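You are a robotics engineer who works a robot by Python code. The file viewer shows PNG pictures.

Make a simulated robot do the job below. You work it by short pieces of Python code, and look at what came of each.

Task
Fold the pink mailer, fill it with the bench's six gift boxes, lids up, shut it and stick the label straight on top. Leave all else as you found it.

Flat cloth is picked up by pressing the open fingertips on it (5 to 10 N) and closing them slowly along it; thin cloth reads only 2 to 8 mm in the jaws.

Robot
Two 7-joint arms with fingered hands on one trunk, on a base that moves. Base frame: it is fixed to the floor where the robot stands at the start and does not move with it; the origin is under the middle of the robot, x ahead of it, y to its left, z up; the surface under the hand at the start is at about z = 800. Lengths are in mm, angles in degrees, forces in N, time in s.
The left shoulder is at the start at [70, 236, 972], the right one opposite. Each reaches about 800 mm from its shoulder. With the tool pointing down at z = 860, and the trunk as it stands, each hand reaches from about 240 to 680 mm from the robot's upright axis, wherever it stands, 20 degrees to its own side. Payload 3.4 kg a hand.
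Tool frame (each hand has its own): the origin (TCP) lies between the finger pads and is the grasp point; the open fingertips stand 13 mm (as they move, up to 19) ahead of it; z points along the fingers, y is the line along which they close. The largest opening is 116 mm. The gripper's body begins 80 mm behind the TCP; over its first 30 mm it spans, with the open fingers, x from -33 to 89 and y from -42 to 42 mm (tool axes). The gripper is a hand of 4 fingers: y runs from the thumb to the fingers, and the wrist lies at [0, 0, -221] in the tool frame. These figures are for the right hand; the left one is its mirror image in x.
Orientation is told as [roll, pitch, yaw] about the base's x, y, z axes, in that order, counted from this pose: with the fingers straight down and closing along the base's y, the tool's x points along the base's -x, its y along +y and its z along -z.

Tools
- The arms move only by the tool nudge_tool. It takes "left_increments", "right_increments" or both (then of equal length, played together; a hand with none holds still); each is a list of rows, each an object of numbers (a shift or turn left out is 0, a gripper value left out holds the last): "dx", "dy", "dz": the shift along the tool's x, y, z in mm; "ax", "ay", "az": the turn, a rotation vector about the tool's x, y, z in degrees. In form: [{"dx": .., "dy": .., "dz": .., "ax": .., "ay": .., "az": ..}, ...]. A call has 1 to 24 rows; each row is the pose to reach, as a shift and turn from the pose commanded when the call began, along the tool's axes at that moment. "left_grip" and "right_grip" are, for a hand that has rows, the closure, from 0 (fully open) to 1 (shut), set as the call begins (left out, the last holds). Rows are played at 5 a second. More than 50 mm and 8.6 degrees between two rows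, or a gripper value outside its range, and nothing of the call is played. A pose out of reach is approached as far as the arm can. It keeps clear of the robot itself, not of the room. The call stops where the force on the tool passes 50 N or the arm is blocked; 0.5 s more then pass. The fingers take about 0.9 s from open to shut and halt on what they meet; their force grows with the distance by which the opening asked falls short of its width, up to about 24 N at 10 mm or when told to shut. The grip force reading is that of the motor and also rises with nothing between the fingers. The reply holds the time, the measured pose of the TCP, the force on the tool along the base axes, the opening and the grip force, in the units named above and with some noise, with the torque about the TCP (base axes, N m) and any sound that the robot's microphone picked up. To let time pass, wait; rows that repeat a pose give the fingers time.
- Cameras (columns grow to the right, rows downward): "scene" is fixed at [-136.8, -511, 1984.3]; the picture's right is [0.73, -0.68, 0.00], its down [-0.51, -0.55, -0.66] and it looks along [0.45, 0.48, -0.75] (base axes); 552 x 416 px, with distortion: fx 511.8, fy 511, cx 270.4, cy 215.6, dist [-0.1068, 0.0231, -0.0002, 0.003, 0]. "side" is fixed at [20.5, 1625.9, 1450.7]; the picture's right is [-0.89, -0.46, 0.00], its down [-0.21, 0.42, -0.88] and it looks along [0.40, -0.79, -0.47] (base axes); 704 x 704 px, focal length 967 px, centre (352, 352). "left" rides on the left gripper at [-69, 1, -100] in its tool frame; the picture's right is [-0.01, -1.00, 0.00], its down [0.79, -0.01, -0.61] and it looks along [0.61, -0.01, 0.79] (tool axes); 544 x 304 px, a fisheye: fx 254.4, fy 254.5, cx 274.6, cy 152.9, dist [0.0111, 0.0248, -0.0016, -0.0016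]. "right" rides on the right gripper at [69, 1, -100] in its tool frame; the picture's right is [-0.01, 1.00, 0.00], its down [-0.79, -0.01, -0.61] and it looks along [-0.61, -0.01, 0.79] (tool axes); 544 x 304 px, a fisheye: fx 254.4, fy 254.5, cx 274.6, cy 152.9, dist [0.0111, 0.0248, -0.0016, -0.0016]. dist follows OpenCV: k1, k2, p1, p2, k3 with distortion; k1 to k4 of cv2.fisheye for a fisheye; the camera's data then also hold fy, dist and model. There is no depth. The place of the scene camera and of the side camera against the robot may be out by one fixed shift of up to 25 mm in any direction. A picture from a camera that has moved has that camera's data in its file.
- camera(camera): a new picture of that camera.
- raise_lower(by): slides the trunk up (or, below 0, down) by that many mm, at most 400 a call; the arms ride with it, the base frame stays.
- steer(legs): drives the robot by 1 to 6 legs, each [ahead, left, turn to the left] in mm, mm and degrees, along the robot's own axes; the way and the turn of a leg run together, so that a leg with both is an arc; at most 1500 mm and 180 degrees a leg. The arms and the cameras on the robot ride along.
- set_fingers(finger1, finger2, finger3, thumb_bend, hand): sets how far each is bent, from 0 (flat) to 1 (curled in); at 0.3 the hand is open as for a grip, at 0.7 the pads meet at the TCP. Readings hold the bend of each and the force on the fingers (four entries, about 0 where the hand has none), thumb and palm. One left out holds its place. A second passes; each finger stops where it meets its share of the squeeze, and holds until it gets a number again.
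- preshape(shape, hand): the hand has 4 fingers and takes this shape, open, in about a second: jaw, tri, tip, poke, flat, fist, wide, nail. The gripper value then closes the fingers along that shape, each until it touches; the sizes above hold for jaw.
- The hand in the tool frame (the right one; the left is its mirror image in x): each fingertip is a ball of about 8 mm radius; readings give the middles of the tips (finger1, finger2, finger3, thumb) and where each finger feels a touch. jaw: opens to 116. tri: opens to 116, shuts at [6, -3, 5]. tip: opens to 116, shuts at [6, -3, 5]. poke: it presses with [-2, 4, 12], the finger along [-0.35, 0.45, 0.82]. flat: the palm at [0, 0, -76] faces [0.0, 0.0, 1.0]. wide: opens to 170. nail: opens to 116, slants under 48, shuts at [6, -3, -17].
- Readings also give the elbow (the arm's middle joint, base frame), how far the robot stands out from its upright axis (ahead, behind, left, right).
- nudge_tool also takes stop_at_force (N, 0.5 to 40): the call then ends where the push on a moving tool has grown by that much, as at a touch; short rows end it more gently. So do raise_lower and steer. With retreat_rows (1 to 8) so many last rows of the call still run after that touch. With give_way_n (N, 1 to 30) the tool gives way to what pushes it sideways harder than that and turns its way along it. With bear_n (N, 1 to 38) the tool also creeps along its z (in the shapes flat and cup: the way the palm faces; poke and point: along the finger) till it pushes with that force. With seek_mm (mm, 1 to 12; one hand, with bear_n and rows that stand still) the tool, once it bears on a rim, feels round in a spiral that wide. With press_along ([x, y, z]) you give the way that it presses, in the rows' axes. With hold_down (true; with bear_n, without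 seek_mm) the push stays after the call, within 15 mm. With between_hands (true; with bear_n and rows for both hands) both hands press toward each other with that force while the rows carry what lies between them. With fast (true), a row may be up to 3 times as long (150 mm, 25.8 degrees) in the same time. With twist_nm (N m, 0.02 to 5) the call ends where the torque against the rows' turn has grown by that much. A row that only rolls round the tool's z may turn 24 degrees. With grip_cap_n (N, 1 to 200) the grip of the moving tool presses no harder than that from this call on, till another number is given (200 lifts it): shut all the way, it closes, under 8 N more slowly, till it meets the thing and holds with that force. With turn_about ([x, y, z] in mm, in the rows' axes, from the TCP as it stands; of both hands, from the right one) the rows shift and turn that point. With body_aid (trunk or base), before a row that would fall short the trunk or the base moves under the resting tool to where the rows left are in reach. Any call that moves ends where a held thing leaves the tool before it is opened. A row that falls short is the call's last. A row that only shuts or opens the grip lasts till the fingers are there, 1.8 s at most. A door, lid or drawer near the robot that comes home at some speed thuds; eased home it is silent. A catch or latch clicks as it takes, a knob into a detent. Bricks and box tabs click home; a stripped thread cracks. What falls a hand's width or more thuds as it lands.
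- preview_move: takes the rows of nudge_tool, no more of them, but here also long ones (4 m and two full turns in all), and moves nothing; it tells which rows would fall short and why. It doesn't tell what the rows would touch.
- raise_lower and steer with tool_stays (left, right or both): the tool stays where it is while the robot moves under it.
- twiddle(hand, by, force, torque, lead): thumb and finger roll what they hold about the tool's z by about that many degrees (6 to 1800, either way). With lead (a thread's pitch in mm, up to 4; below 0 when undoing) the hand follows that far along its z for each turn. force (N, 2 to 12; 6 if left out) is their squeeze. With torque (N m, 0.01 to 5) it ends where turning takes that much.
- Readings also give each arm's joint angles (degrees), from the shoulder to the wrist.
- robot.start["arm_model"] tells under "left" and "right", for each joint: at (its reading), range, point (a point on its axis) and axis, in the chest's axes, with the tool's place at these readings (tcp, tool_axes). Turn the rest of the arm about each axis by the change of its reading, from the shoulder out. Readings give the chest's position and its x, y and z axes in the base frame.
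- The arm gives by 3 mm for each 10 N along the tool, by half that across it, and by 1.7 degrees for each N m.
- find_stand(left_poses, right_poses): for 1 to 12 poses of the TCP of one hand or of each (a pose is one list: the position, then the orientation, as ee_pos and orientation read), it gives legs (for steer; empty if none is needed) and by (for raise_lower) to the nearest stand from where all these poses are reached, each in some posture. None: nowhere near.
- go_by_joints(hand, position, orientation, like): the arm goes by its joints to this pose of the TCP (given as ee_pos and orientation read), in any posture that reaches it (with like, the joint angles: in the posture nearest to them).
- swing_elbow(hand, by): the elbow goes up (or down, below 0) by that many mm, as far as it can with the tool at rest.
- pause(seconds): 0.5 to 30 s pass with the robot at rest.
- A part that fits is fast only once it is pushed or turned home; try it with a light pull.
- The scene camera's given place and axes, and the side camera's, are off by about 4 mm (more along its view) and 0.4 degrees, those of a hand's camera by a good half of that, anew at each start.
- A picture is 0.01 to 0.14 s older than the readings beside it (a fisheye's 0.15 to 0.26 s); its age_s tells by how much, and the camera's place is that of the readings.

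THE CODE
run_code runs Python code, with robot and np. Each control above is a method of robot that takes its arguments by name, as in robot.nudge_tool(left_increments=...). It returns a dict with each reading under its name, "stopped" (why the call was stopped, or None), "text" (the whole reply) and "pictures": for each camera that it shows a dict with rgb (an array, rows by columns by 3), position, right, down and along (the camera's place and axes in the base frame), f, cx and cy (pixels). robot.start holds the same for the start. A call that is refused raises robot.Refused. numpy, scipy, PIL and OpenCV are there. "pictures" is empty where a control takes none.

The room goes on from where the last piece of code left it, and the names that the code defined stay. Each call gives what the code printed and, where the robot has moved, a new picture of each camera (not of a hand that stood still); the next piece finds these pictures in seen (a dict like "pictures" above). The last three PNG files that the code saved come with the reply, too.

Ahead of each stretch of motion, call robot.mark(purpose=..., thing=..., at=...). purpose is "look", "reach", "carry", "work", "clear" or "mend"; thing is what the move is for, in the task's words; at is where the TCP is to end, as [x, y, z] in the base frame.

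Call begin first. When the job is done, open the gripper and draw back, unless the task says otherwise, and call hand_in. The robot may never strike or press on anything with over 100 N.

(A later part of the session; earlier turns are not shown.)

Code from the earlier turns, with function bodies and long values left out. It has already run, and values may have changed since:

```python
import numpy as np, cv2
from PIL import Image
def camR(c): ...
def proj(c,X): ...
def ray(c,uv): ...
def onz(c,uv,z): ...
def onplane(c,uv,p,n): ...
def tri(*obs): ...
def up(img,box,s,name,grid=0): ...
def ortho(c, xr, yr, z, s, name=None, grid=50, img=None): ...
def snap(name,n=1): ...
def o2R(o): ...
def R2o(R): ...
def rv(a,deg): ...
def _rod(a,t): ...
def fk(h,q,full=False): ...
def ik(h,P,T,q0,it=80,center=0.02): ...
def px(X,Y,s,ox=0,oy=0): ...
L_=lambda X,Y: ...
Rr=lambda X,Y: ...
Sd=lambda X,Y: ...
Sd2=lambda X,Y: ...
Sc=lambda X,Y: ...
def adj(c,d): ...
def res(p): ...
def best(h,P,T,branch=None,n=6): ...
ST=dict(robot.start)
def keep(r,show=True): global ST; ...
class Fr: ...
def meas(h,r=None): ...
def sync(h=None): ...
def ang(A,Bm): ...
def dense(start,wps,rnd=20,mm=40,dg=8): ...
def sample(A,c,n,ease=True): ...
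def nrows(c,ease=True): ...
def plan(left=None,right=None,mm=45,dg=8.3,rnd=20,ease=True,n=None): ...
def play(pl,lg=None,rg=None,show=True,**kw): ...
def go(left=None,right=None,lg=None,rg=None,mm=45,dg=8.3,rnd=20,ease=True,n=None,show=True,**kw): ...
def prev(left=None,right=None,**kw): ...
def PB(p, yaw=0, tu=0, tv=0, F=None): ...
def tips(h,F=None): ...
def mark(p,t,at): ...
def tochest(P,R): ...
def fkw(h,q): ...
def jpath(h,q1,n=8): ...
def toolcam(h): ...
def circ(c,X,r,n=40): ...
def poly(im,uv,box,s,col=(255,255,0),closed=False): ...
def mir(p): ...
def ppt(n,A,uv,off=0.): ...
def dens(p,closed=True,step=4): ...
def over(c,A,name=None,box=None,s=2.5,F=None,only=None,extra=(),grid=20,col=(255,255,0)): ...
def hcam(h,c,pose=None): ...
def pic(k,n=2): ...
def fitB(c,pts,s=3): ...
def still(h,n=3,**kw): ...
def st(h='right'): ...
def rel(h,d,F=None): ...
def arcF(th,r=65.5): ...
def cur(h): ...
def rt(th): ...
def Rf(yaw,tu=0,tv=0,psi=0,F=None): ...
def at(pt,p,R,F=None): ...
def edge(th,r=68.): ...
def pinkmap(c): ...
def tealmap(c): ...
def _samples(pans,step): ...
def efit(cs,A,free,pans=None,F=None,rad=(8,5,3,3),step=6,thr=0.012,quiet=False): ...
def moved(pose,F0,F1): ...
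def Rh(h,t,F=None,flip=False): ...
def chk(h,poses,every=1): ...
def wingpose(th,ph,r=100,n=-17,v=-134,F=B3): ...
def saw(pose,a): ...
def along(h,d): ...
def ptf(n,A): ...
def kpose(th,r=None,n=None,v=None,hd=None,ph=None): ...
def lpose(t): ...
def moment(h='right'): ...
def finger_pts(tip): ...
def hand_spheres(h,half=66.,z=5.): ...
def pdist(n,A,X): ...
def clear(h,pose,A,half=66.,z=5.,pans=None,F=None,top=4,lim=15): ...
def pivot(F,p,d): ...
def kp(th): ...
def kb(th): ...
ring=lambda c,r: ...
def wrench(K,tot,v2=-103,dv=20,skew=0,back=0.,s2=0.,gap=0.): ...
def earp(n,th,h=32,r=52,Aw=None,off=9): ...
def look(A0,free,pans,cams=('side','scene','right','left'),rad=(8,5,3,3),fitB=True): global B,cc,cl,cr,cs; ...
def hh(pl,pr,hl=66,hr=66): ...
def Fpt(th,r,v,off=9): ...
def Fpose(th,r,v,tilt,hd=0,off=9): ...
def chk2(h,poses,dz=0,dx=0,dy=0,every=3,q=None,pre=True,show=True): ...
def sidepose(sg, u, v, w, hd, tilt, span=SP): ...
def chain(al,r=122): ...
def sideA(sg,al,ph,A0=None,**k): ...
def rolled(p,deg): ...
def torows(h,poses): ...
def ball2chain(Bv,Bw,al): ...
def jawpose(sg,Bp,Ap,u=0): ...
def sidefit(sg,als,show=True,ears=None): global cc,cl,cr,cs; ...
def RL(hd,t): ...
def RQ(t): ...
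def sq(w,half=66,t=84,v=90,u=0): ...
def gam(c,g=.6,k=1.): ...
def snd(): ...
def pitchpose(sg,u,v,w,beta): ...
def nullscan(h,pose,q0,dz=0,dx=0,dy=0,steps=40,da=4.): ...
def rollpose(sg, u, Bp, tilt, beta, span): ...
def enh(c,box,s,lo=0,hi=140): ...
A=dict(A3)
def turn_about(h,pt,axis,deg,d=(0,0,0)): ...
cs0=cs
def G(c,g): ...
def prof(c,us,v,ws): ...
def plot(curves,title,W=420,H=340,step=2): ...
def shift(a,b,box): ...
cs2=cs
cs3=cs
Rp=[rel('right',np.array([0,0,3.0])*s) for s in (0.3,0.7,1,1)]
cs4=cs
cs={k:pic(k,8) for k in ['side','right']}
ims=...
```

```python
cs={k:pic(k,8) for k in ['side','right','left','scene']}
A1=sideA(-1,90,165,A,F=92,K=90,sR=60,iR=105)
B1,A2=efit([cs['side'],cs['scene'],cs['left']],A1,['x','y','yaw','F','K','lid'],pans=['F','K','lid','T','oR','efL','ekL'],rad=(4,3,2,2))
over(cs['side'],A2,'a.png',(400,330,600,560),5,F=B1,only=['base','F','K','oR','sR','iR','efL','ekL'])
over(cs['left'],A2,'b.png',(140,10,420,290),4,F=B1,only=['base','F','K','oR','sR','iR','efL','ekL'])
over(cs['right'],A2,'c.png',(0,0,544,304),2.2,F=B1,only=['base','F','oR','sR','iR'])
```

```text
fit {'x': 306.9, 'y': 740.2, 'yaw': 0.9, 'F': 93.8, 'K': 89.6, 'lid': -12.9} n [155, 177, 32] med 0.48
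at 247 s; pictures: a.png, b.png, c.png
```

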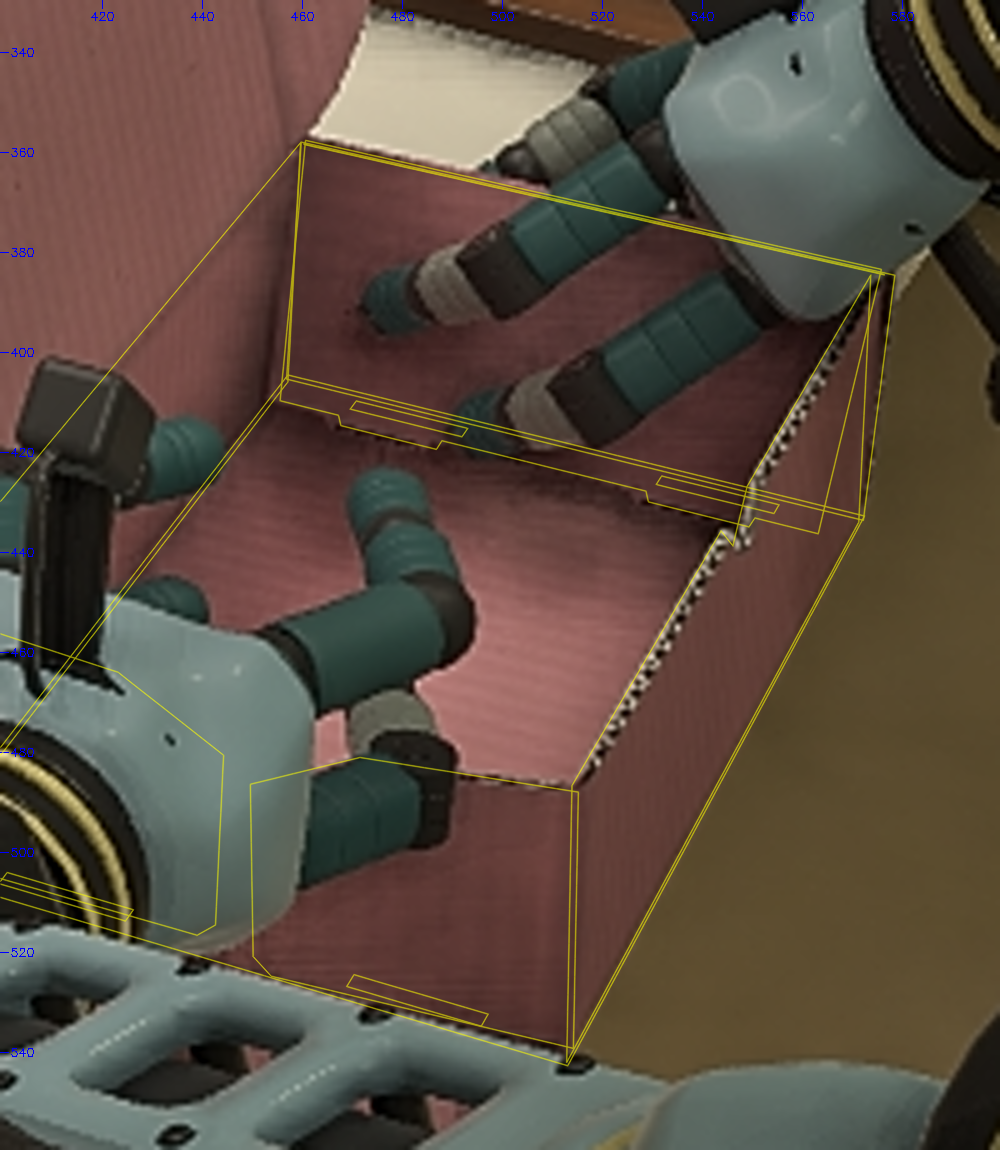

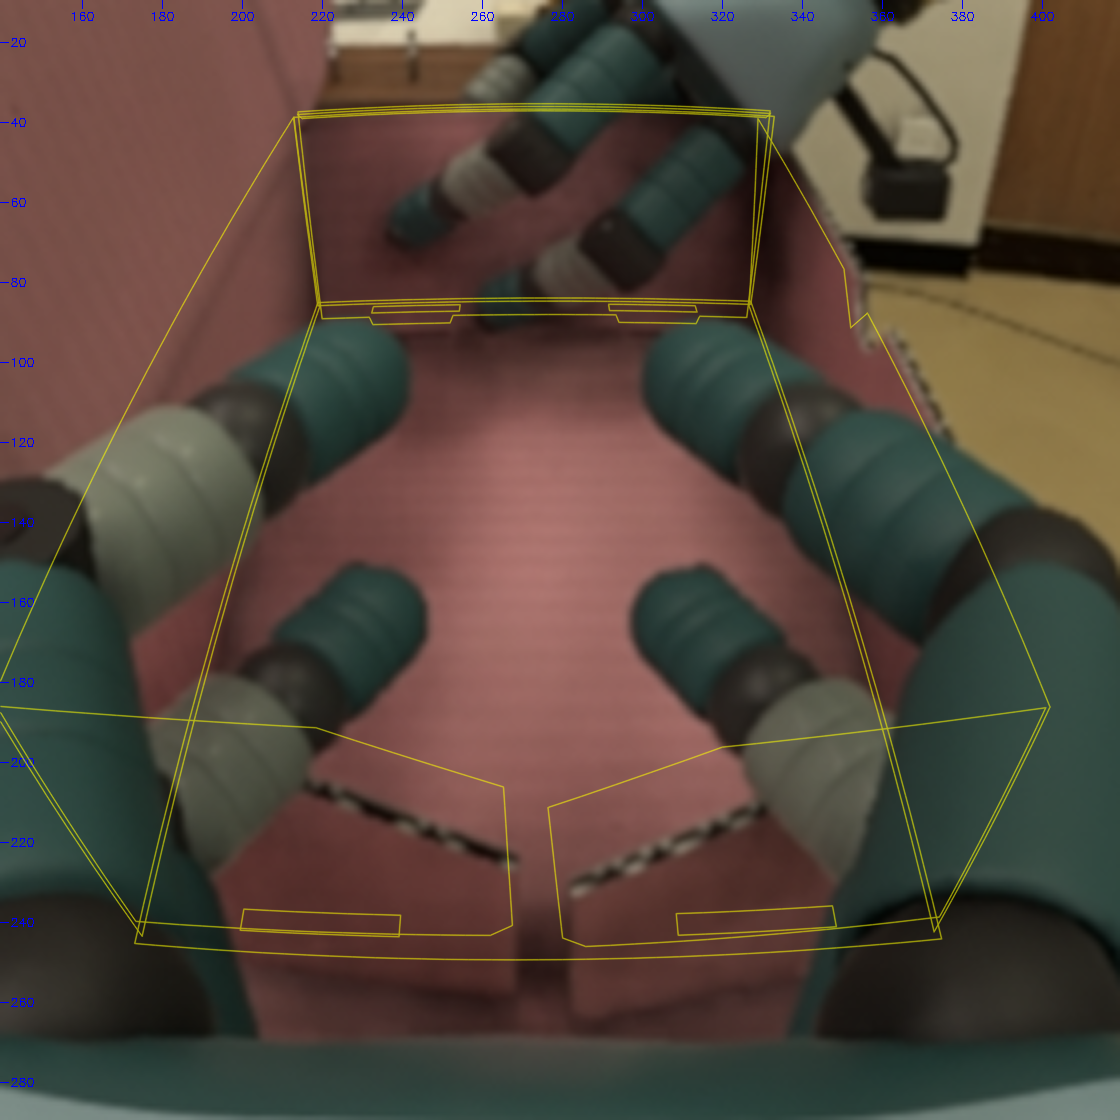

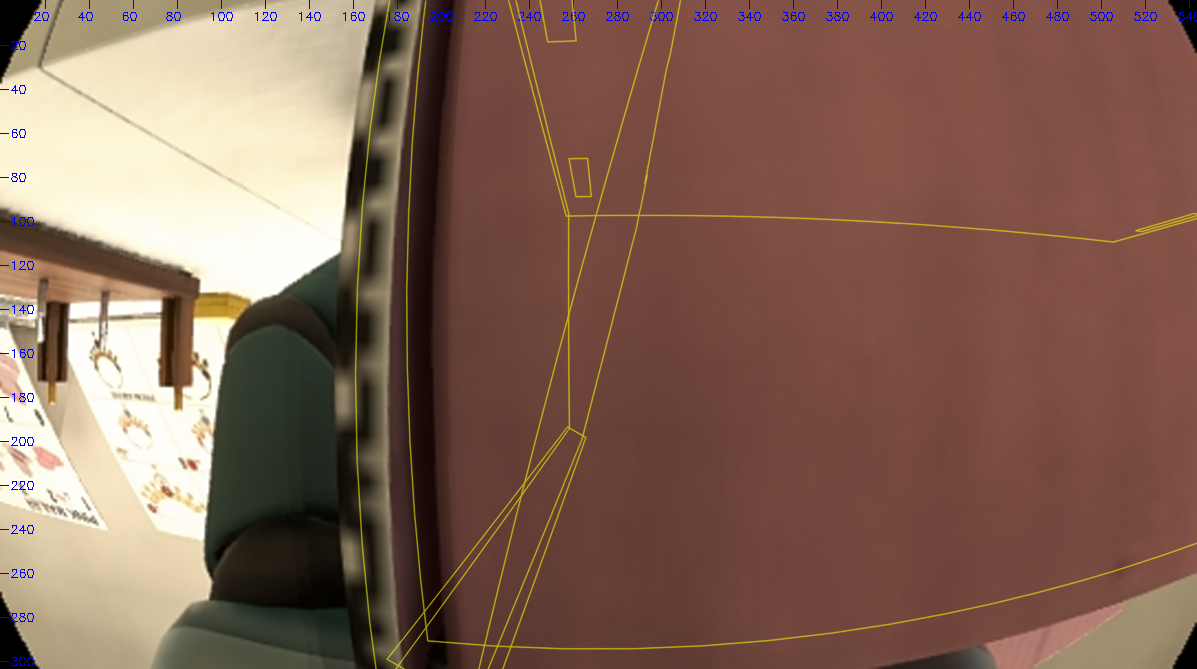

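```python
B=B1; A=A2
mark('work','pink mailer: press right inner wall out and down',meas('right')[0])
L1=turn_about('left',(19,0,-20),[0,1,0],1.5,d=(0,0,9.3))
pl=plan(left=[L1],right=[rel('right',[0,-0.5,-1.5])],n=4)
r=play(pl,rg=1.0,grip_cap_n=8,show=False); snd(); st('right'); st('left'); print(ST['right_fingertips'],ST['right_touch'],ST['right_torque'])
cs={k:pic(k,8) for k in ['side','right','left','scene']}
A1=sideA(-1,90,180,A,F=89,K=88,sR=65,iR=115)
B1,A2=efit([cs['side'],cs['scene'],cs['left']],A1,['x','y','yaw','F','K','lid'],pans=['F','K','lid','T','oR'],rad=(4,3,2,2))
up(G(cs['side'],0.7),(445,345,585,455),8,'a.png',10)
up(G(cs['right'],0.7),(0,0,544,304),2.2,'b.png',20)
```

```text
sounds: []
   right tcp [  21.5 -109.    37.2] cmd [  20.4 -107.5   36.2] F [ 1.1 -2.5  2.9] ff [0.1, 3.7, 4.3, 0.0, 3.7, 4.7] 
   tips [[9.3, -97.2, 22.8], [36.1, -100.1, 49.3], [37.4, -120.4, 49.3], [12.7, -121.6, 20.6]]
   left tcp [ 3.2 95.4 89.9] cmd [ 2.3 96.8 88.5] F [-1.8 -0.1  2.4] ff [0.1, 1.9, 0.3, 0.0, 0.0, 0.0] 
   tips [[25.8, 89.5, 108.2], [25.6, 92.2, 70.3], [-19.2, 92.8, 71.2], [-18.6, 89.0, 108.4]]
[[18.9, 11.8, 0.2], [-18.7, 8.9, 2.9], [-19.6, -11.4, 4.0], [18.3, -12.6, 4.4]] [None, [-17.6, 2.5, 3.9], [-19.0, -5.9, 4.0], [17.6, -6.2, 3.7]] [-0.17, 0.33, -0.13]
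fit {'x': 306.7, 'y': 739.8, 'yaw': 1.0, 'F': 90.6, 'K': 89.0, 'lid': -12.0} n [148, 133, 33] med 0.41
at 249 s; pictures: scene, right, left, side, a.png, b.png
```

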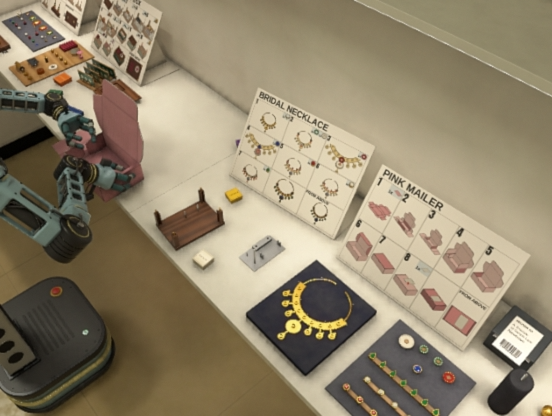

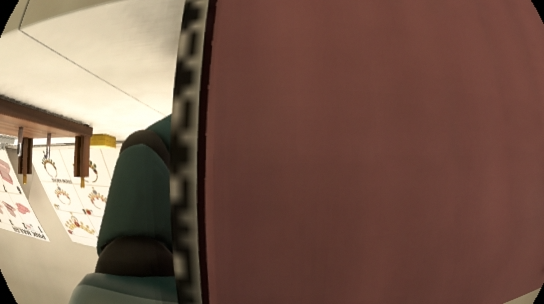

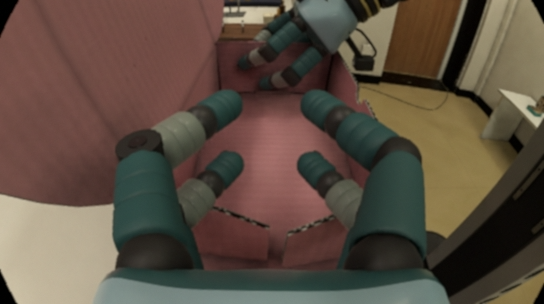

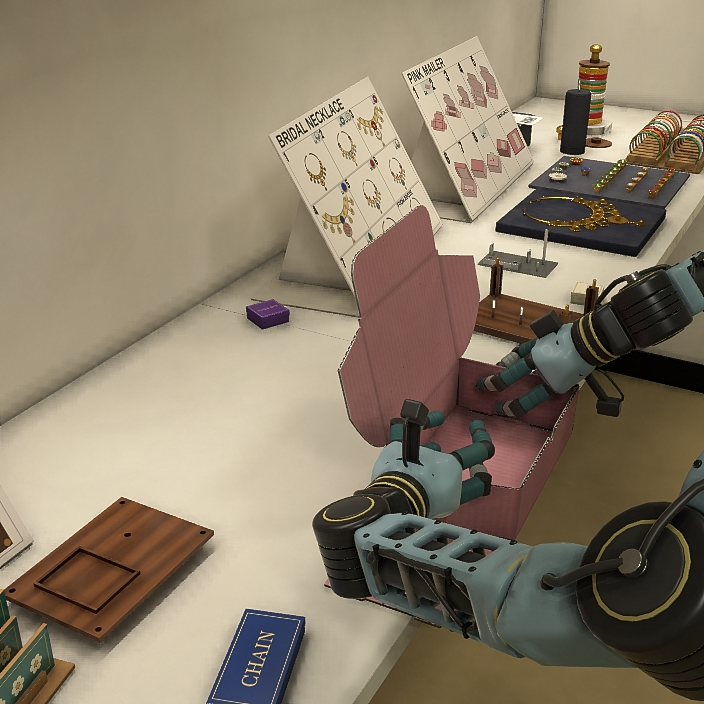

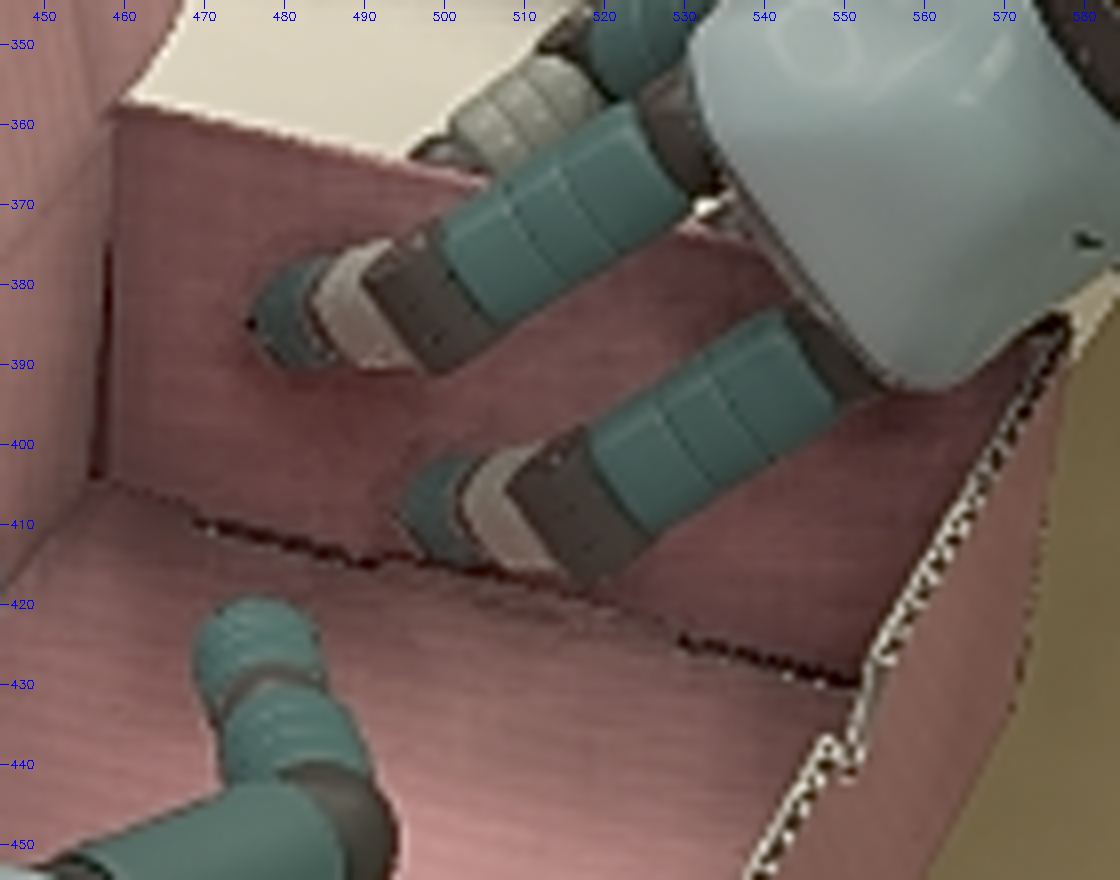

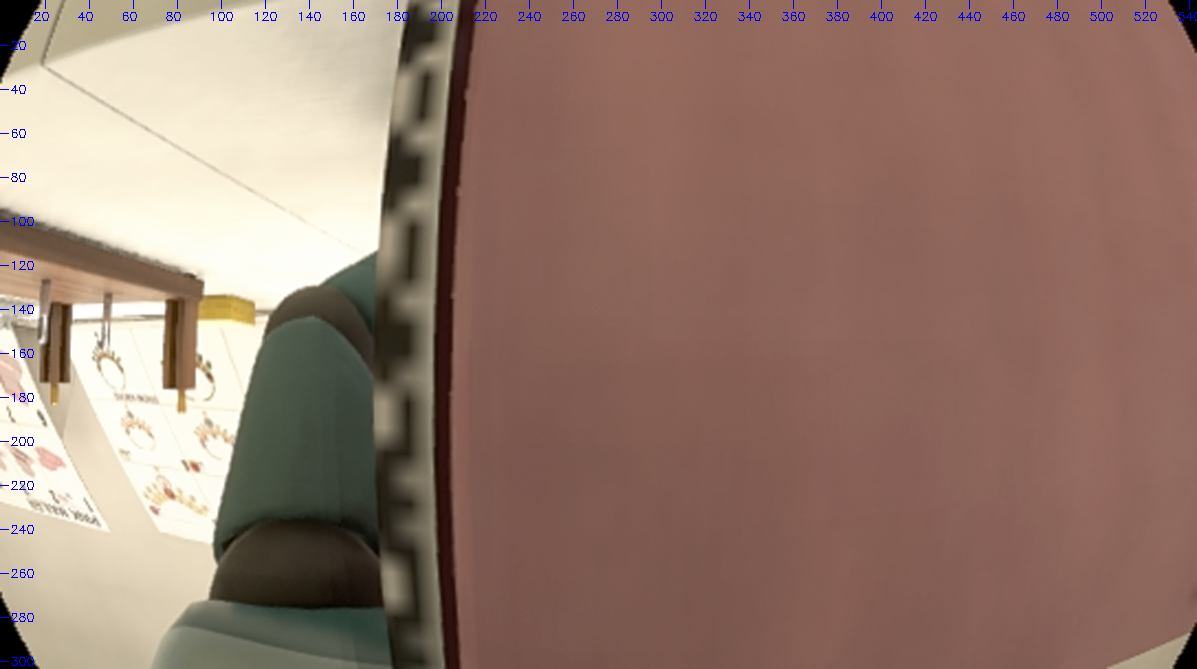

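```python
Rp=[rel('right',np.array([3.0,-1.0,-9.5])*s) for s in (0.25,0.5,0.75,1,1)]
r=play({'right':Rp},show=False); snd(); st('right'); st('left'); print(ST['right_fingertips'],ST['right_touch'],ST['right_torque'])
cs5=cs
cs={k:pic(k,8) for k in ['side','right']}
up(G(cs['side'],0.7),(445,345,585,455),8,'a.png',10)
up(G(cs['right'],0.7),(0,0,544,304),2.2,'b.png',20)
```

```text
sounds: []
   right tcp [  23.3 -108.7   34.5] cmd [  23.4 -108.5   26.7] F [-4.1 -1.5 22.4] ff [0.8, 6.8, 6.5, 0.1, 5.1, 12.4] 
   tips [[11.3, -97.4, 19.1], [38.0, -98.4, 46.6], [38.3, -120.2, 47.1], [13.6, -120.1, 19.3]]
   left tcp [ 1.7 95.5 90.2] cmd [ 2.3 96.8 88.5] F [0.4 0.7 0.3] ff [0.0, 0.1, 0.4, 0.0, 0.1, 0.0] 
   tips [[24.2, 89.5, 108.5], [22.9, 92.1, 70.5], [-20.7, 92.9, 71.5], [-20.1, 89.1, 108.7]]
[[19.5, 11.3, 1.4], [-18.8, 10.3, 2.7], [-19.3, -11.5, 2.7], [17.8, -11.4, 3.0]] [[19.2, 3.6, 1.8], [-19.2, 4.1, 2.9], [-18.7, -6.1, 3.4], [17.2, -5.6, 2.7]] [-0.19, 0.87, -0.18]
at 250 s; pictures: scene, right, side, a.png, b.png
```

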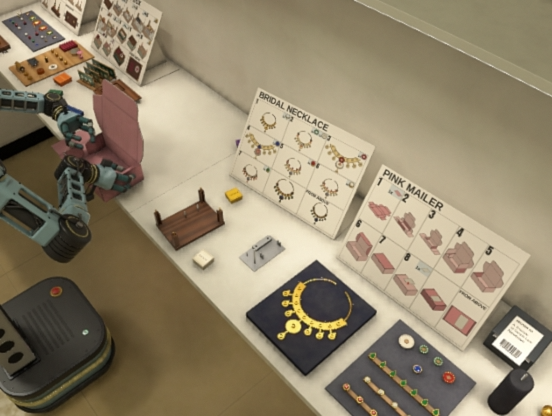

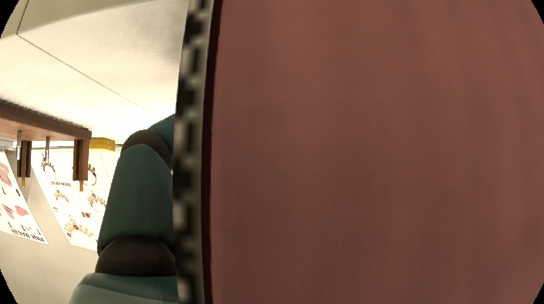

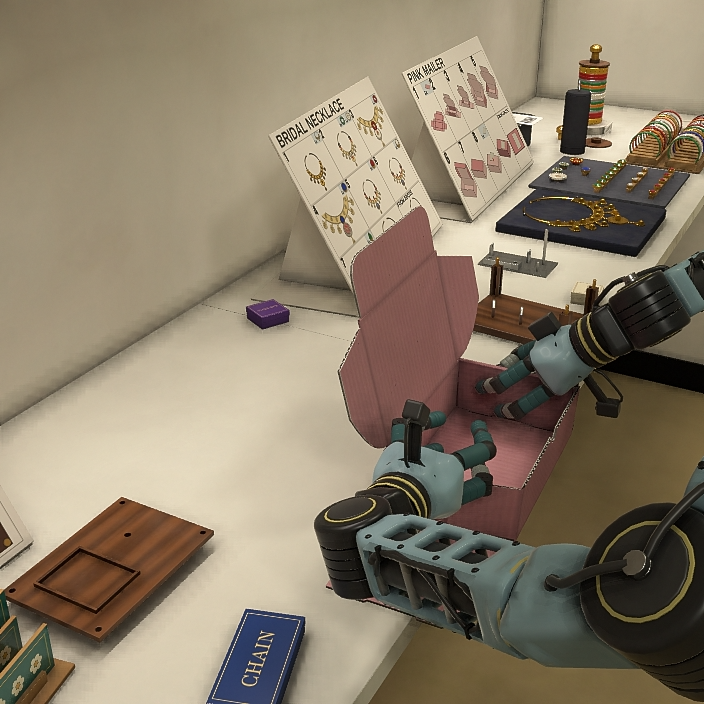

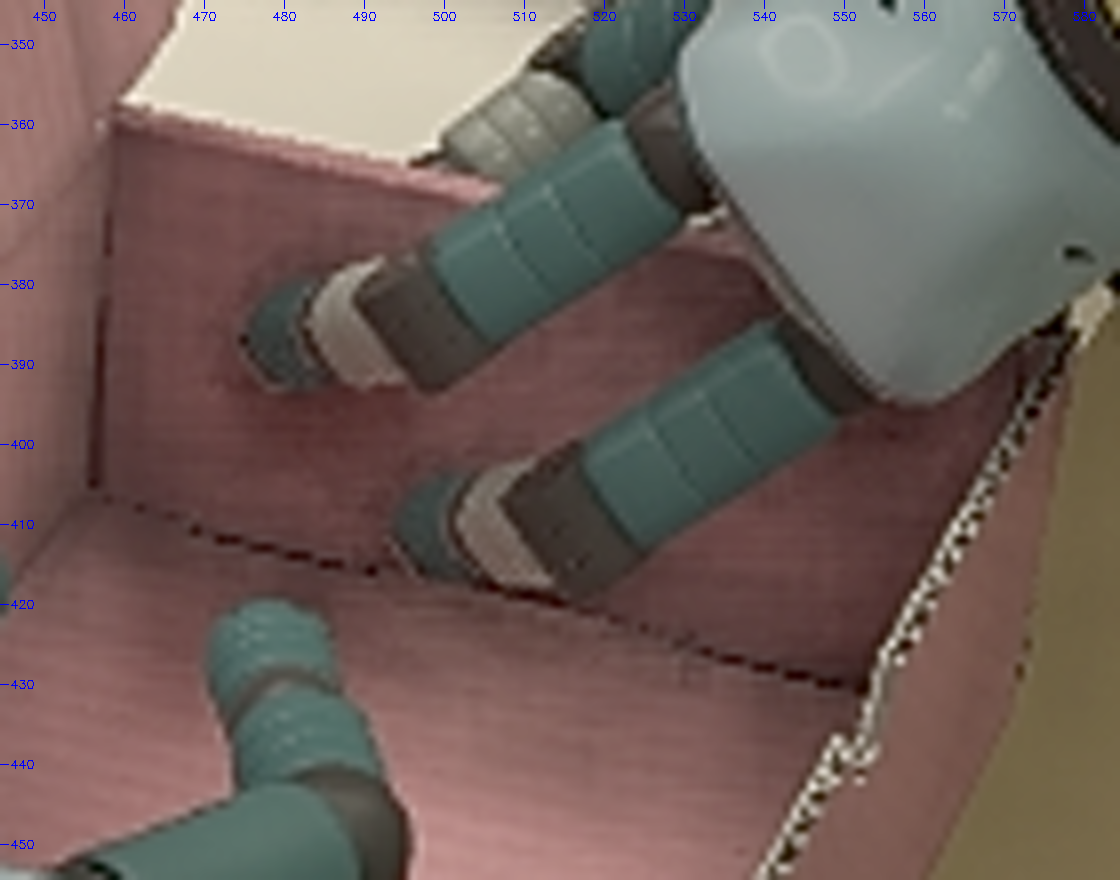

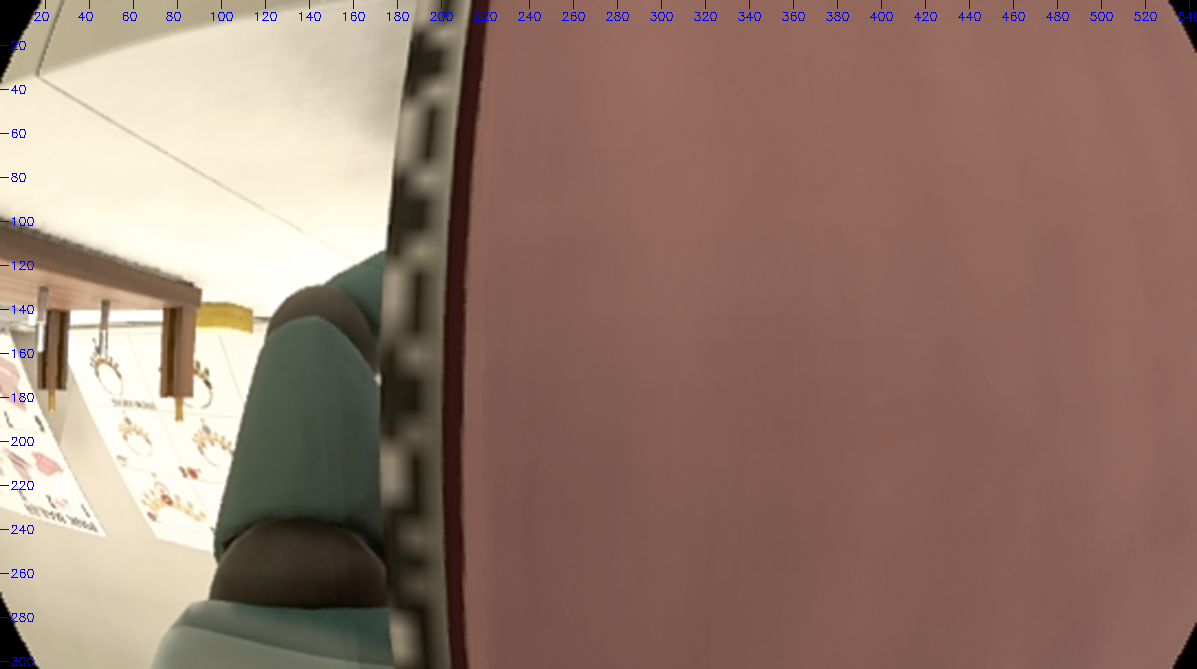

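```python
Rp=[rel('right',np.array([1.0,-0.5,-5.5])*s) for s in (0.35,0.7,1,1)]
r=play({'right':Rp},show=False,rg=1.0,grip_cap_n=5); snd(); st('right'); st('left'); print(ST['right_fingertips'],ST['right_touch'],ST['right_torque'])
cs6=cs
cs={k:pic(k,8) for k in ['side','right']}
up(G(cs['side'],0.7),(445,345,585,455),8,'a.png',10)
```

```text
sounds: []
   right tcp [  21.5 -108.    32. ] cmd [  24.4 -109.    21.2] F [-3.6 -1.2 30.6] ff [0.0, 3.8, 3.9, 0.1, 3.4, 24.0] 
   tips [[10.0, -93.7, 16.4], [36.3, -97.7, 43.9], [36.2, -120.2, 43.7], [11.1, -120.4, 17.2]]
   left tcp [ 1.2 95.7 90.4] cmd [ 2.3 96.8 88.5] F [ 1.1 -0.1  0. ] ff [0.1, 0.1, 0.3, 0.0, 0.0, 0.0] 
   tips [[23.7, 89.8, 108.7], [22.5, 92.3, 70.7], [-21.1, 94.1, 71.2], [-20.6, 89.3, 108.9]]
[[19.2, 14.3, 2.3], [-18.8, 10.3, 2.7], [-18.6, -12.2, 2.7], [17.9, -12.4, 2.5]] [None, [-18.7, 4.1, 2.9], [-19.1, -6.4, 3.5], [17.9, -6.4, 3.1]] [-0.18, 1.73, -0.13]
at 251 s; pictures: scene, side, a.png
```

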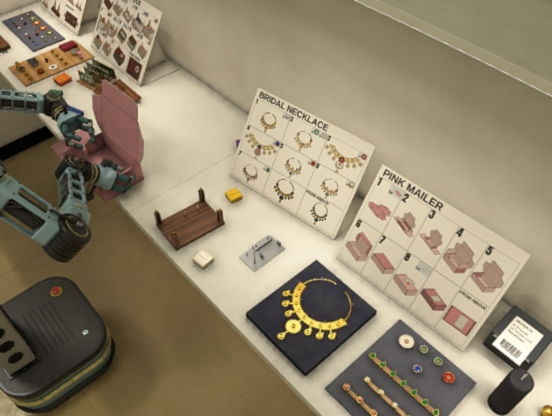

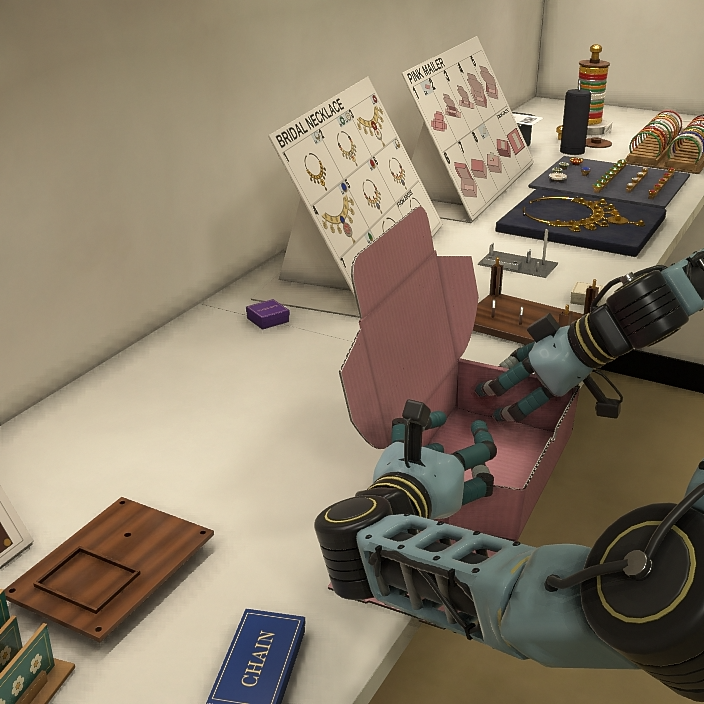

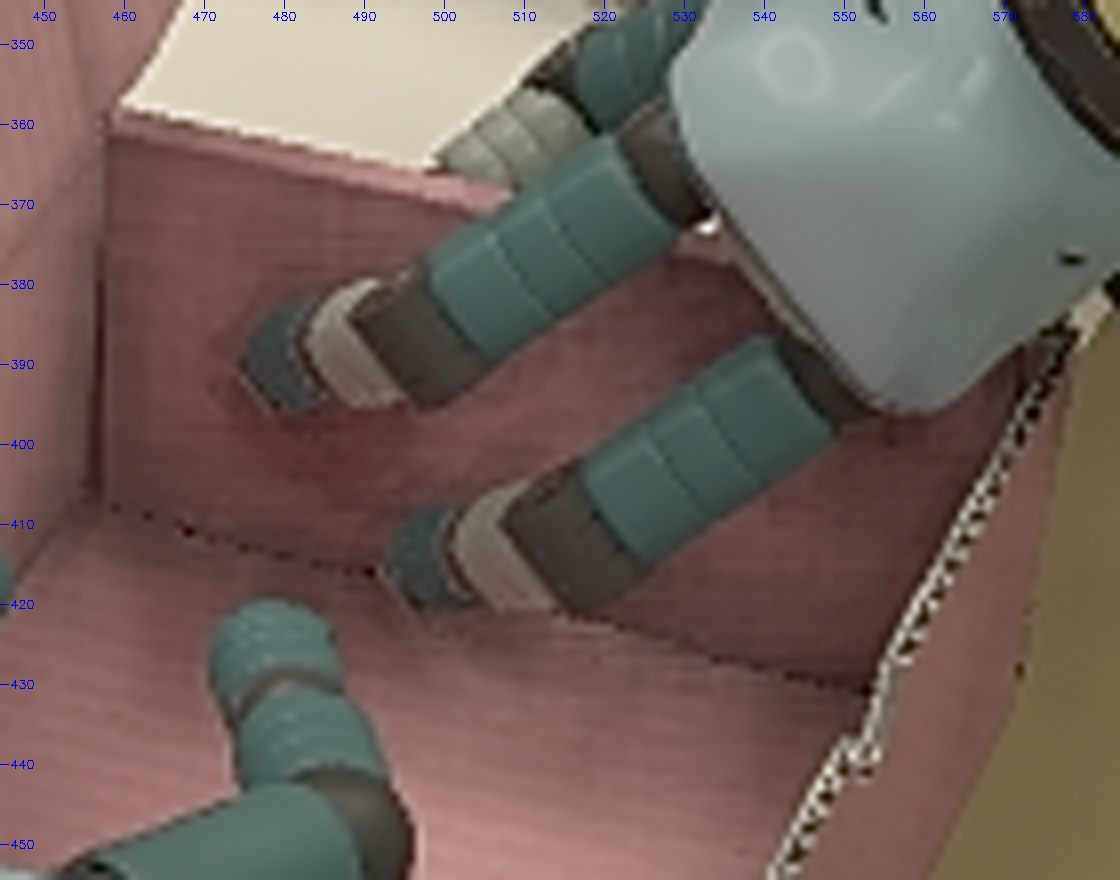

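```python
r=still('right',4,show=False,rg=1.0,grip_cap_n=200); snd(); st('right'); st('left'); print(ST['right_fingertips'],ST['right_touch'],ST['right_torque'])
cs7=cs
cs={k:pic(k,8) for k in ['side','right']}
up(G(cs['side'],0.7),(445,345,585,455),8,'a.png',10)
```

```text
sounds: []
   right tcp [  21.1 -108.1   30.4] cmd [  24.4 -109.    21.2] F [-1.6 -2.2 29.1] ff [13.8, 20.6, 19.0, 0.0, 18.7, 27.2] 
   tips [[7.8, -99.0, 16.9], [36.9, -98.8, 42.2], [36.4, -118.4, 42.6], [10.3, -119.3, 15.4]]
   left tcp [ 1.5 95.6 90.4] cmd [ 2.3 96.8 88.5] F [-0.3  0.3  0.6] ff [0.0, 0.2, 0.1, 0.0, 0.0, 0.0] 
   tips [[24.0, 89.7, 108.7], [22.8, 92.2, 70.7], [-20.8, 94.0, 71.2], [-20.3, 89.2, 108.9]]
[[18.9, 9.1, -0.3], [-19.5, 9.2, 3.4], [-19.4, -10.4, 2.8], [18.3, -11.2, 2.5]] [[17.7, 3.6, 0.0], [-19.5, 4.0, 3.3], [-19.4, -5.0, 2.9], [18.0, -6.7, 2.6]] [-0.22, 1.78, -0.04]
at 252 s; pictures: scene, side, a.png
```

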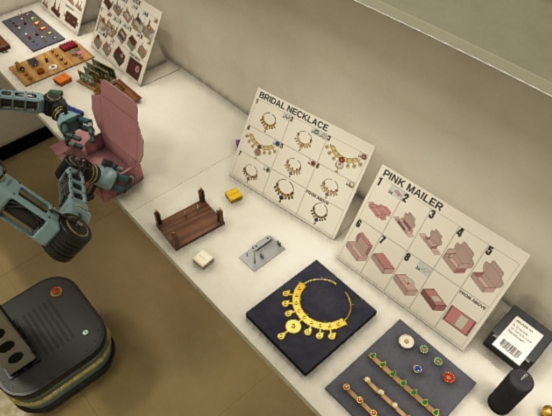

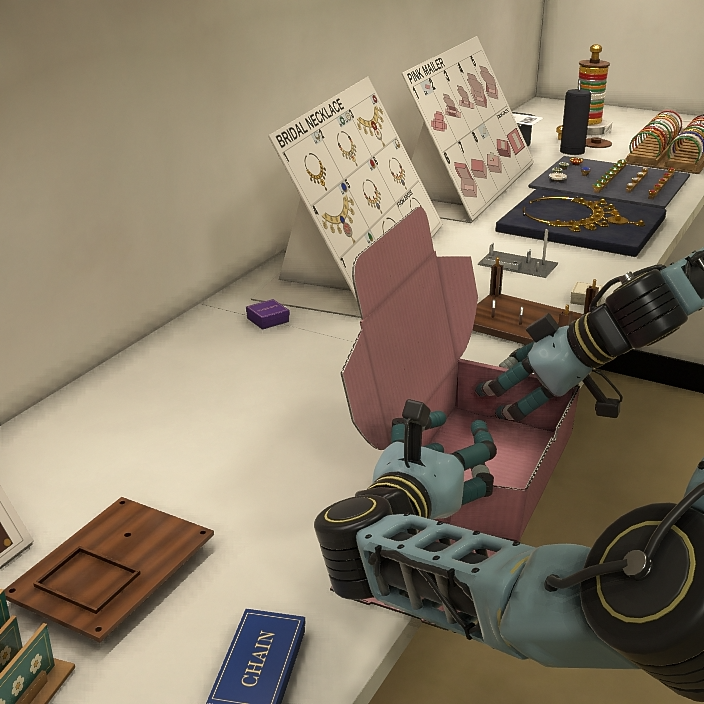

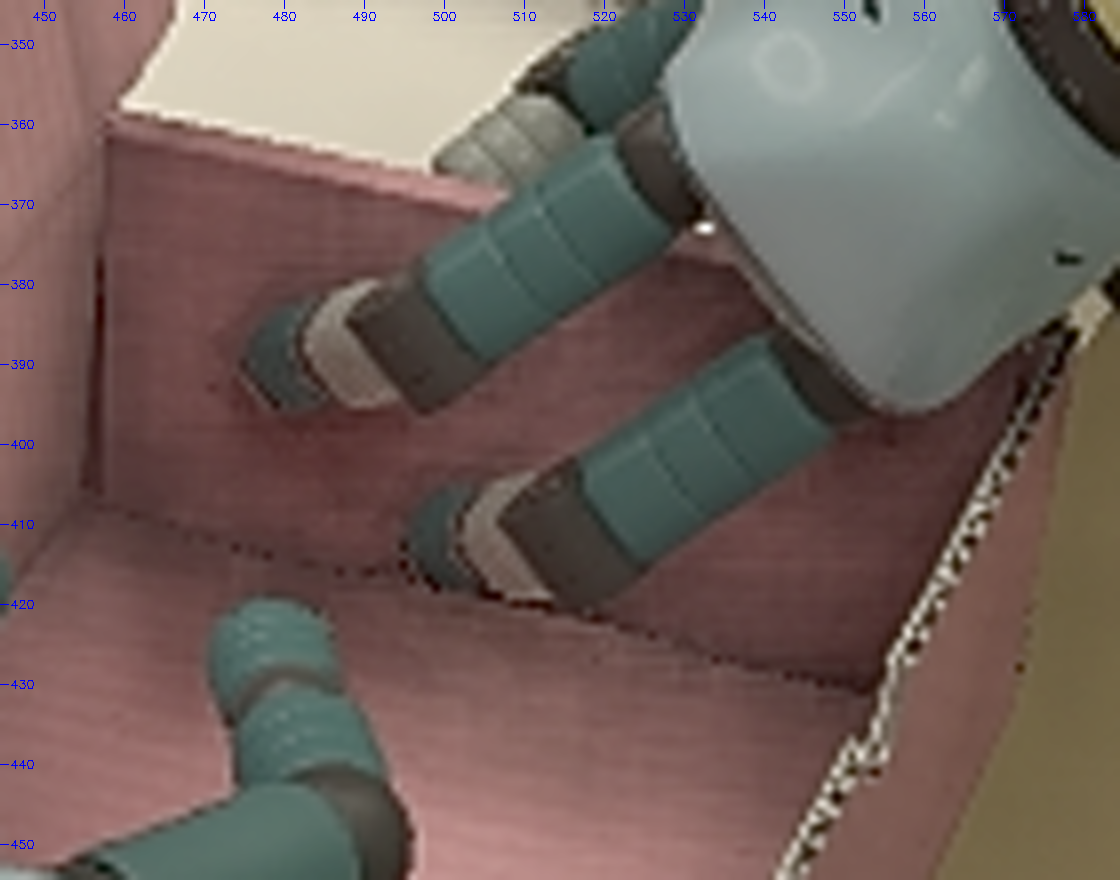

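```python
print([k for k in ST if not k.startswith(('left_','right_'))]); print(ST['text'])
print([k for k in ST if k.startswith(('right_'))])
```

```text
['stopped', 'text', 't', 'trunk travel left (down, up)', 'robot x, y, heading', 'stands out', 'chest position', 'chest axes', 'pictures', 'arm_model', "right joints allow a turn about the tool's z of", "left joints allow a turn about the tool's z of", 'stopped in row 8 (right hand)', 'stopped in row 6 (right hand)', 'stopped in row 2 (right hand)']
t: 252.2
left_ee_pos: [306.9, 835.8, 890.4]
left_orientation: [-9.5, -83.8, -80.1]
left_force: [-0.3, 0.3, 0.6]
left_mean force: [0.09, -0.13, 0.56]
left_torque: [0.01, 0.0, -0.02]
left_gripper_width: 26.7
left_finger_force: 0.1
left_shape: jaw
left_bend: [0.61, 0.61, 0.6, 0.61]
left_finger forces: [0.0, 0.2, 0.1, 0.0, 0.0, 0.0]
left_fingertips: [[-19.2, 22.2, 3.7], [18.9, 21.6, 5.2], [19.3, -22.0, 3.8], [-18.7, -22.1, 4.6]]
left_joint angles: [24.8, 41.3, -49.8, 74.9, 142.7, -63.8, -19.3]
left_elbow: [47.3, 1155.2, 1040.2]
right_ee_pos: [329.6, 632.5, 830.4]
right_orientation: [-0.2, -46.6, 1.2]
right_force: [-1.6, -2.2, 29.1]
right_mean force: [-2.55, -2.36, 29.1]
right_torque: [-0.22, 1.78, -0.04]
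right_gripper_width: 14.3
right_finger_force: 23.4
right_shape: jaw
right_bend: [0.71, 0.7, 0.69, 0.66]
right_finger forces: [13.8, 20.6, 19.0, 0.0, 18.7, 27.2]
right_fingertips: [[18.9, 9.1, -0.3], [-19.5, 9.2, 3.4], [-19.4, -10.4, 2.8], [18.3, -11.2, 2.5]]
right_touch: [[17.7, 3.6, 0.0], [-19.5, 4.0, 3.3], [-19.4, -5.0, 2.9], [18.0, -6.7, 2.6]]
right_joint angles: [26.7, 40.1, -70.7, 113.0, -6.9, -68.1, -13.9]
right_elbow: [31.4, 359.9, 1034.6]
right joints allow a turn about the tool's z of: [200.0, -220.0]
trunk travel left (down, up): [-739.0, 201.0]
robot x, y, heading: [-141.3, 759.0, -1.3]
stands out: [504.0, 263.0, 475.0, 459.0]
chest position: [-141.2, 758.0, 1230.8]
chest axes: [[0.9998, -0.0215, 0.0013], [0.0215, 0.9998, -0.0007], [-0.0013, 0.0008, 1.0]]
['right_ee_pos', 'right_orientation', 'right_force', 'right_torque', 'right_gripper_width', 'right_finger_force', 'right_shape', 'right_bend', 'right_finger forces', 'right_fingertips', 'right_joint angles', 'right_elbow', 'right_mean force', 'right_touch']
at 252 s; pictures: none, as the robot has not moved
```

```python
mark('work','pink mailer: check that the right wall holds',B.w(np.array([21,-108,42.])))
Rp=[rel('right',np.array([-4.0,1.0,20])*s) for s in (0.05,0.3,0.65,1,1)]
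r=play({'right':Rp},show=False,rg=0.72); snd(); st('right'); st('left'); print(ST['right_fingertips'],ST['right_torque'])
cs8=cs
cs={k:pic(k,8) for k in ['side','right']}
up(G(cs['side'],0.7),(445,345,585,455),8,'a.png',10)
up(G(cs['right'],0.7),(0,0,544,304),2.2,'b.png',20)
```

```text
sounds: []
   right tcp [  20.7 -108.4   42.2] cmd [  20.4 -108.    41.2] F [ 0.1 -0.1  0.3] ff [0.0, 0.1, 0.0, 0.0, 0.1, 0.0] 
   tips [[12.3, -84.7, 24.8], [36.4, -85.1, 52.9], [36.4, -133.3, 53.9], [11.8, -132.2, 26.0]]
   left tcp [ 3.2 94.5 90.1] cmd [ 2.3 96.8 88.5] F [0.7 0.5 0.9] ff [0.0, 1.1, 0.3, 0.0, 0.0, 0.1] 
   tips [[25.7, 88.5, 108.3], [24.4, 91.2, 70.3], [-19.0, 91.9, 71.3], [-18.6, 88.1, 108.6]]
[[18.6, 23.7, 5.1], [-18.4, 23.3, 4.7], [-19.1, -24.9, 4.1], [18.1, -23.8, 3.9]] [-0.01, -0.02, 0.01]
at 255 s; pictures: scene, right, side, a.png, b.png
```

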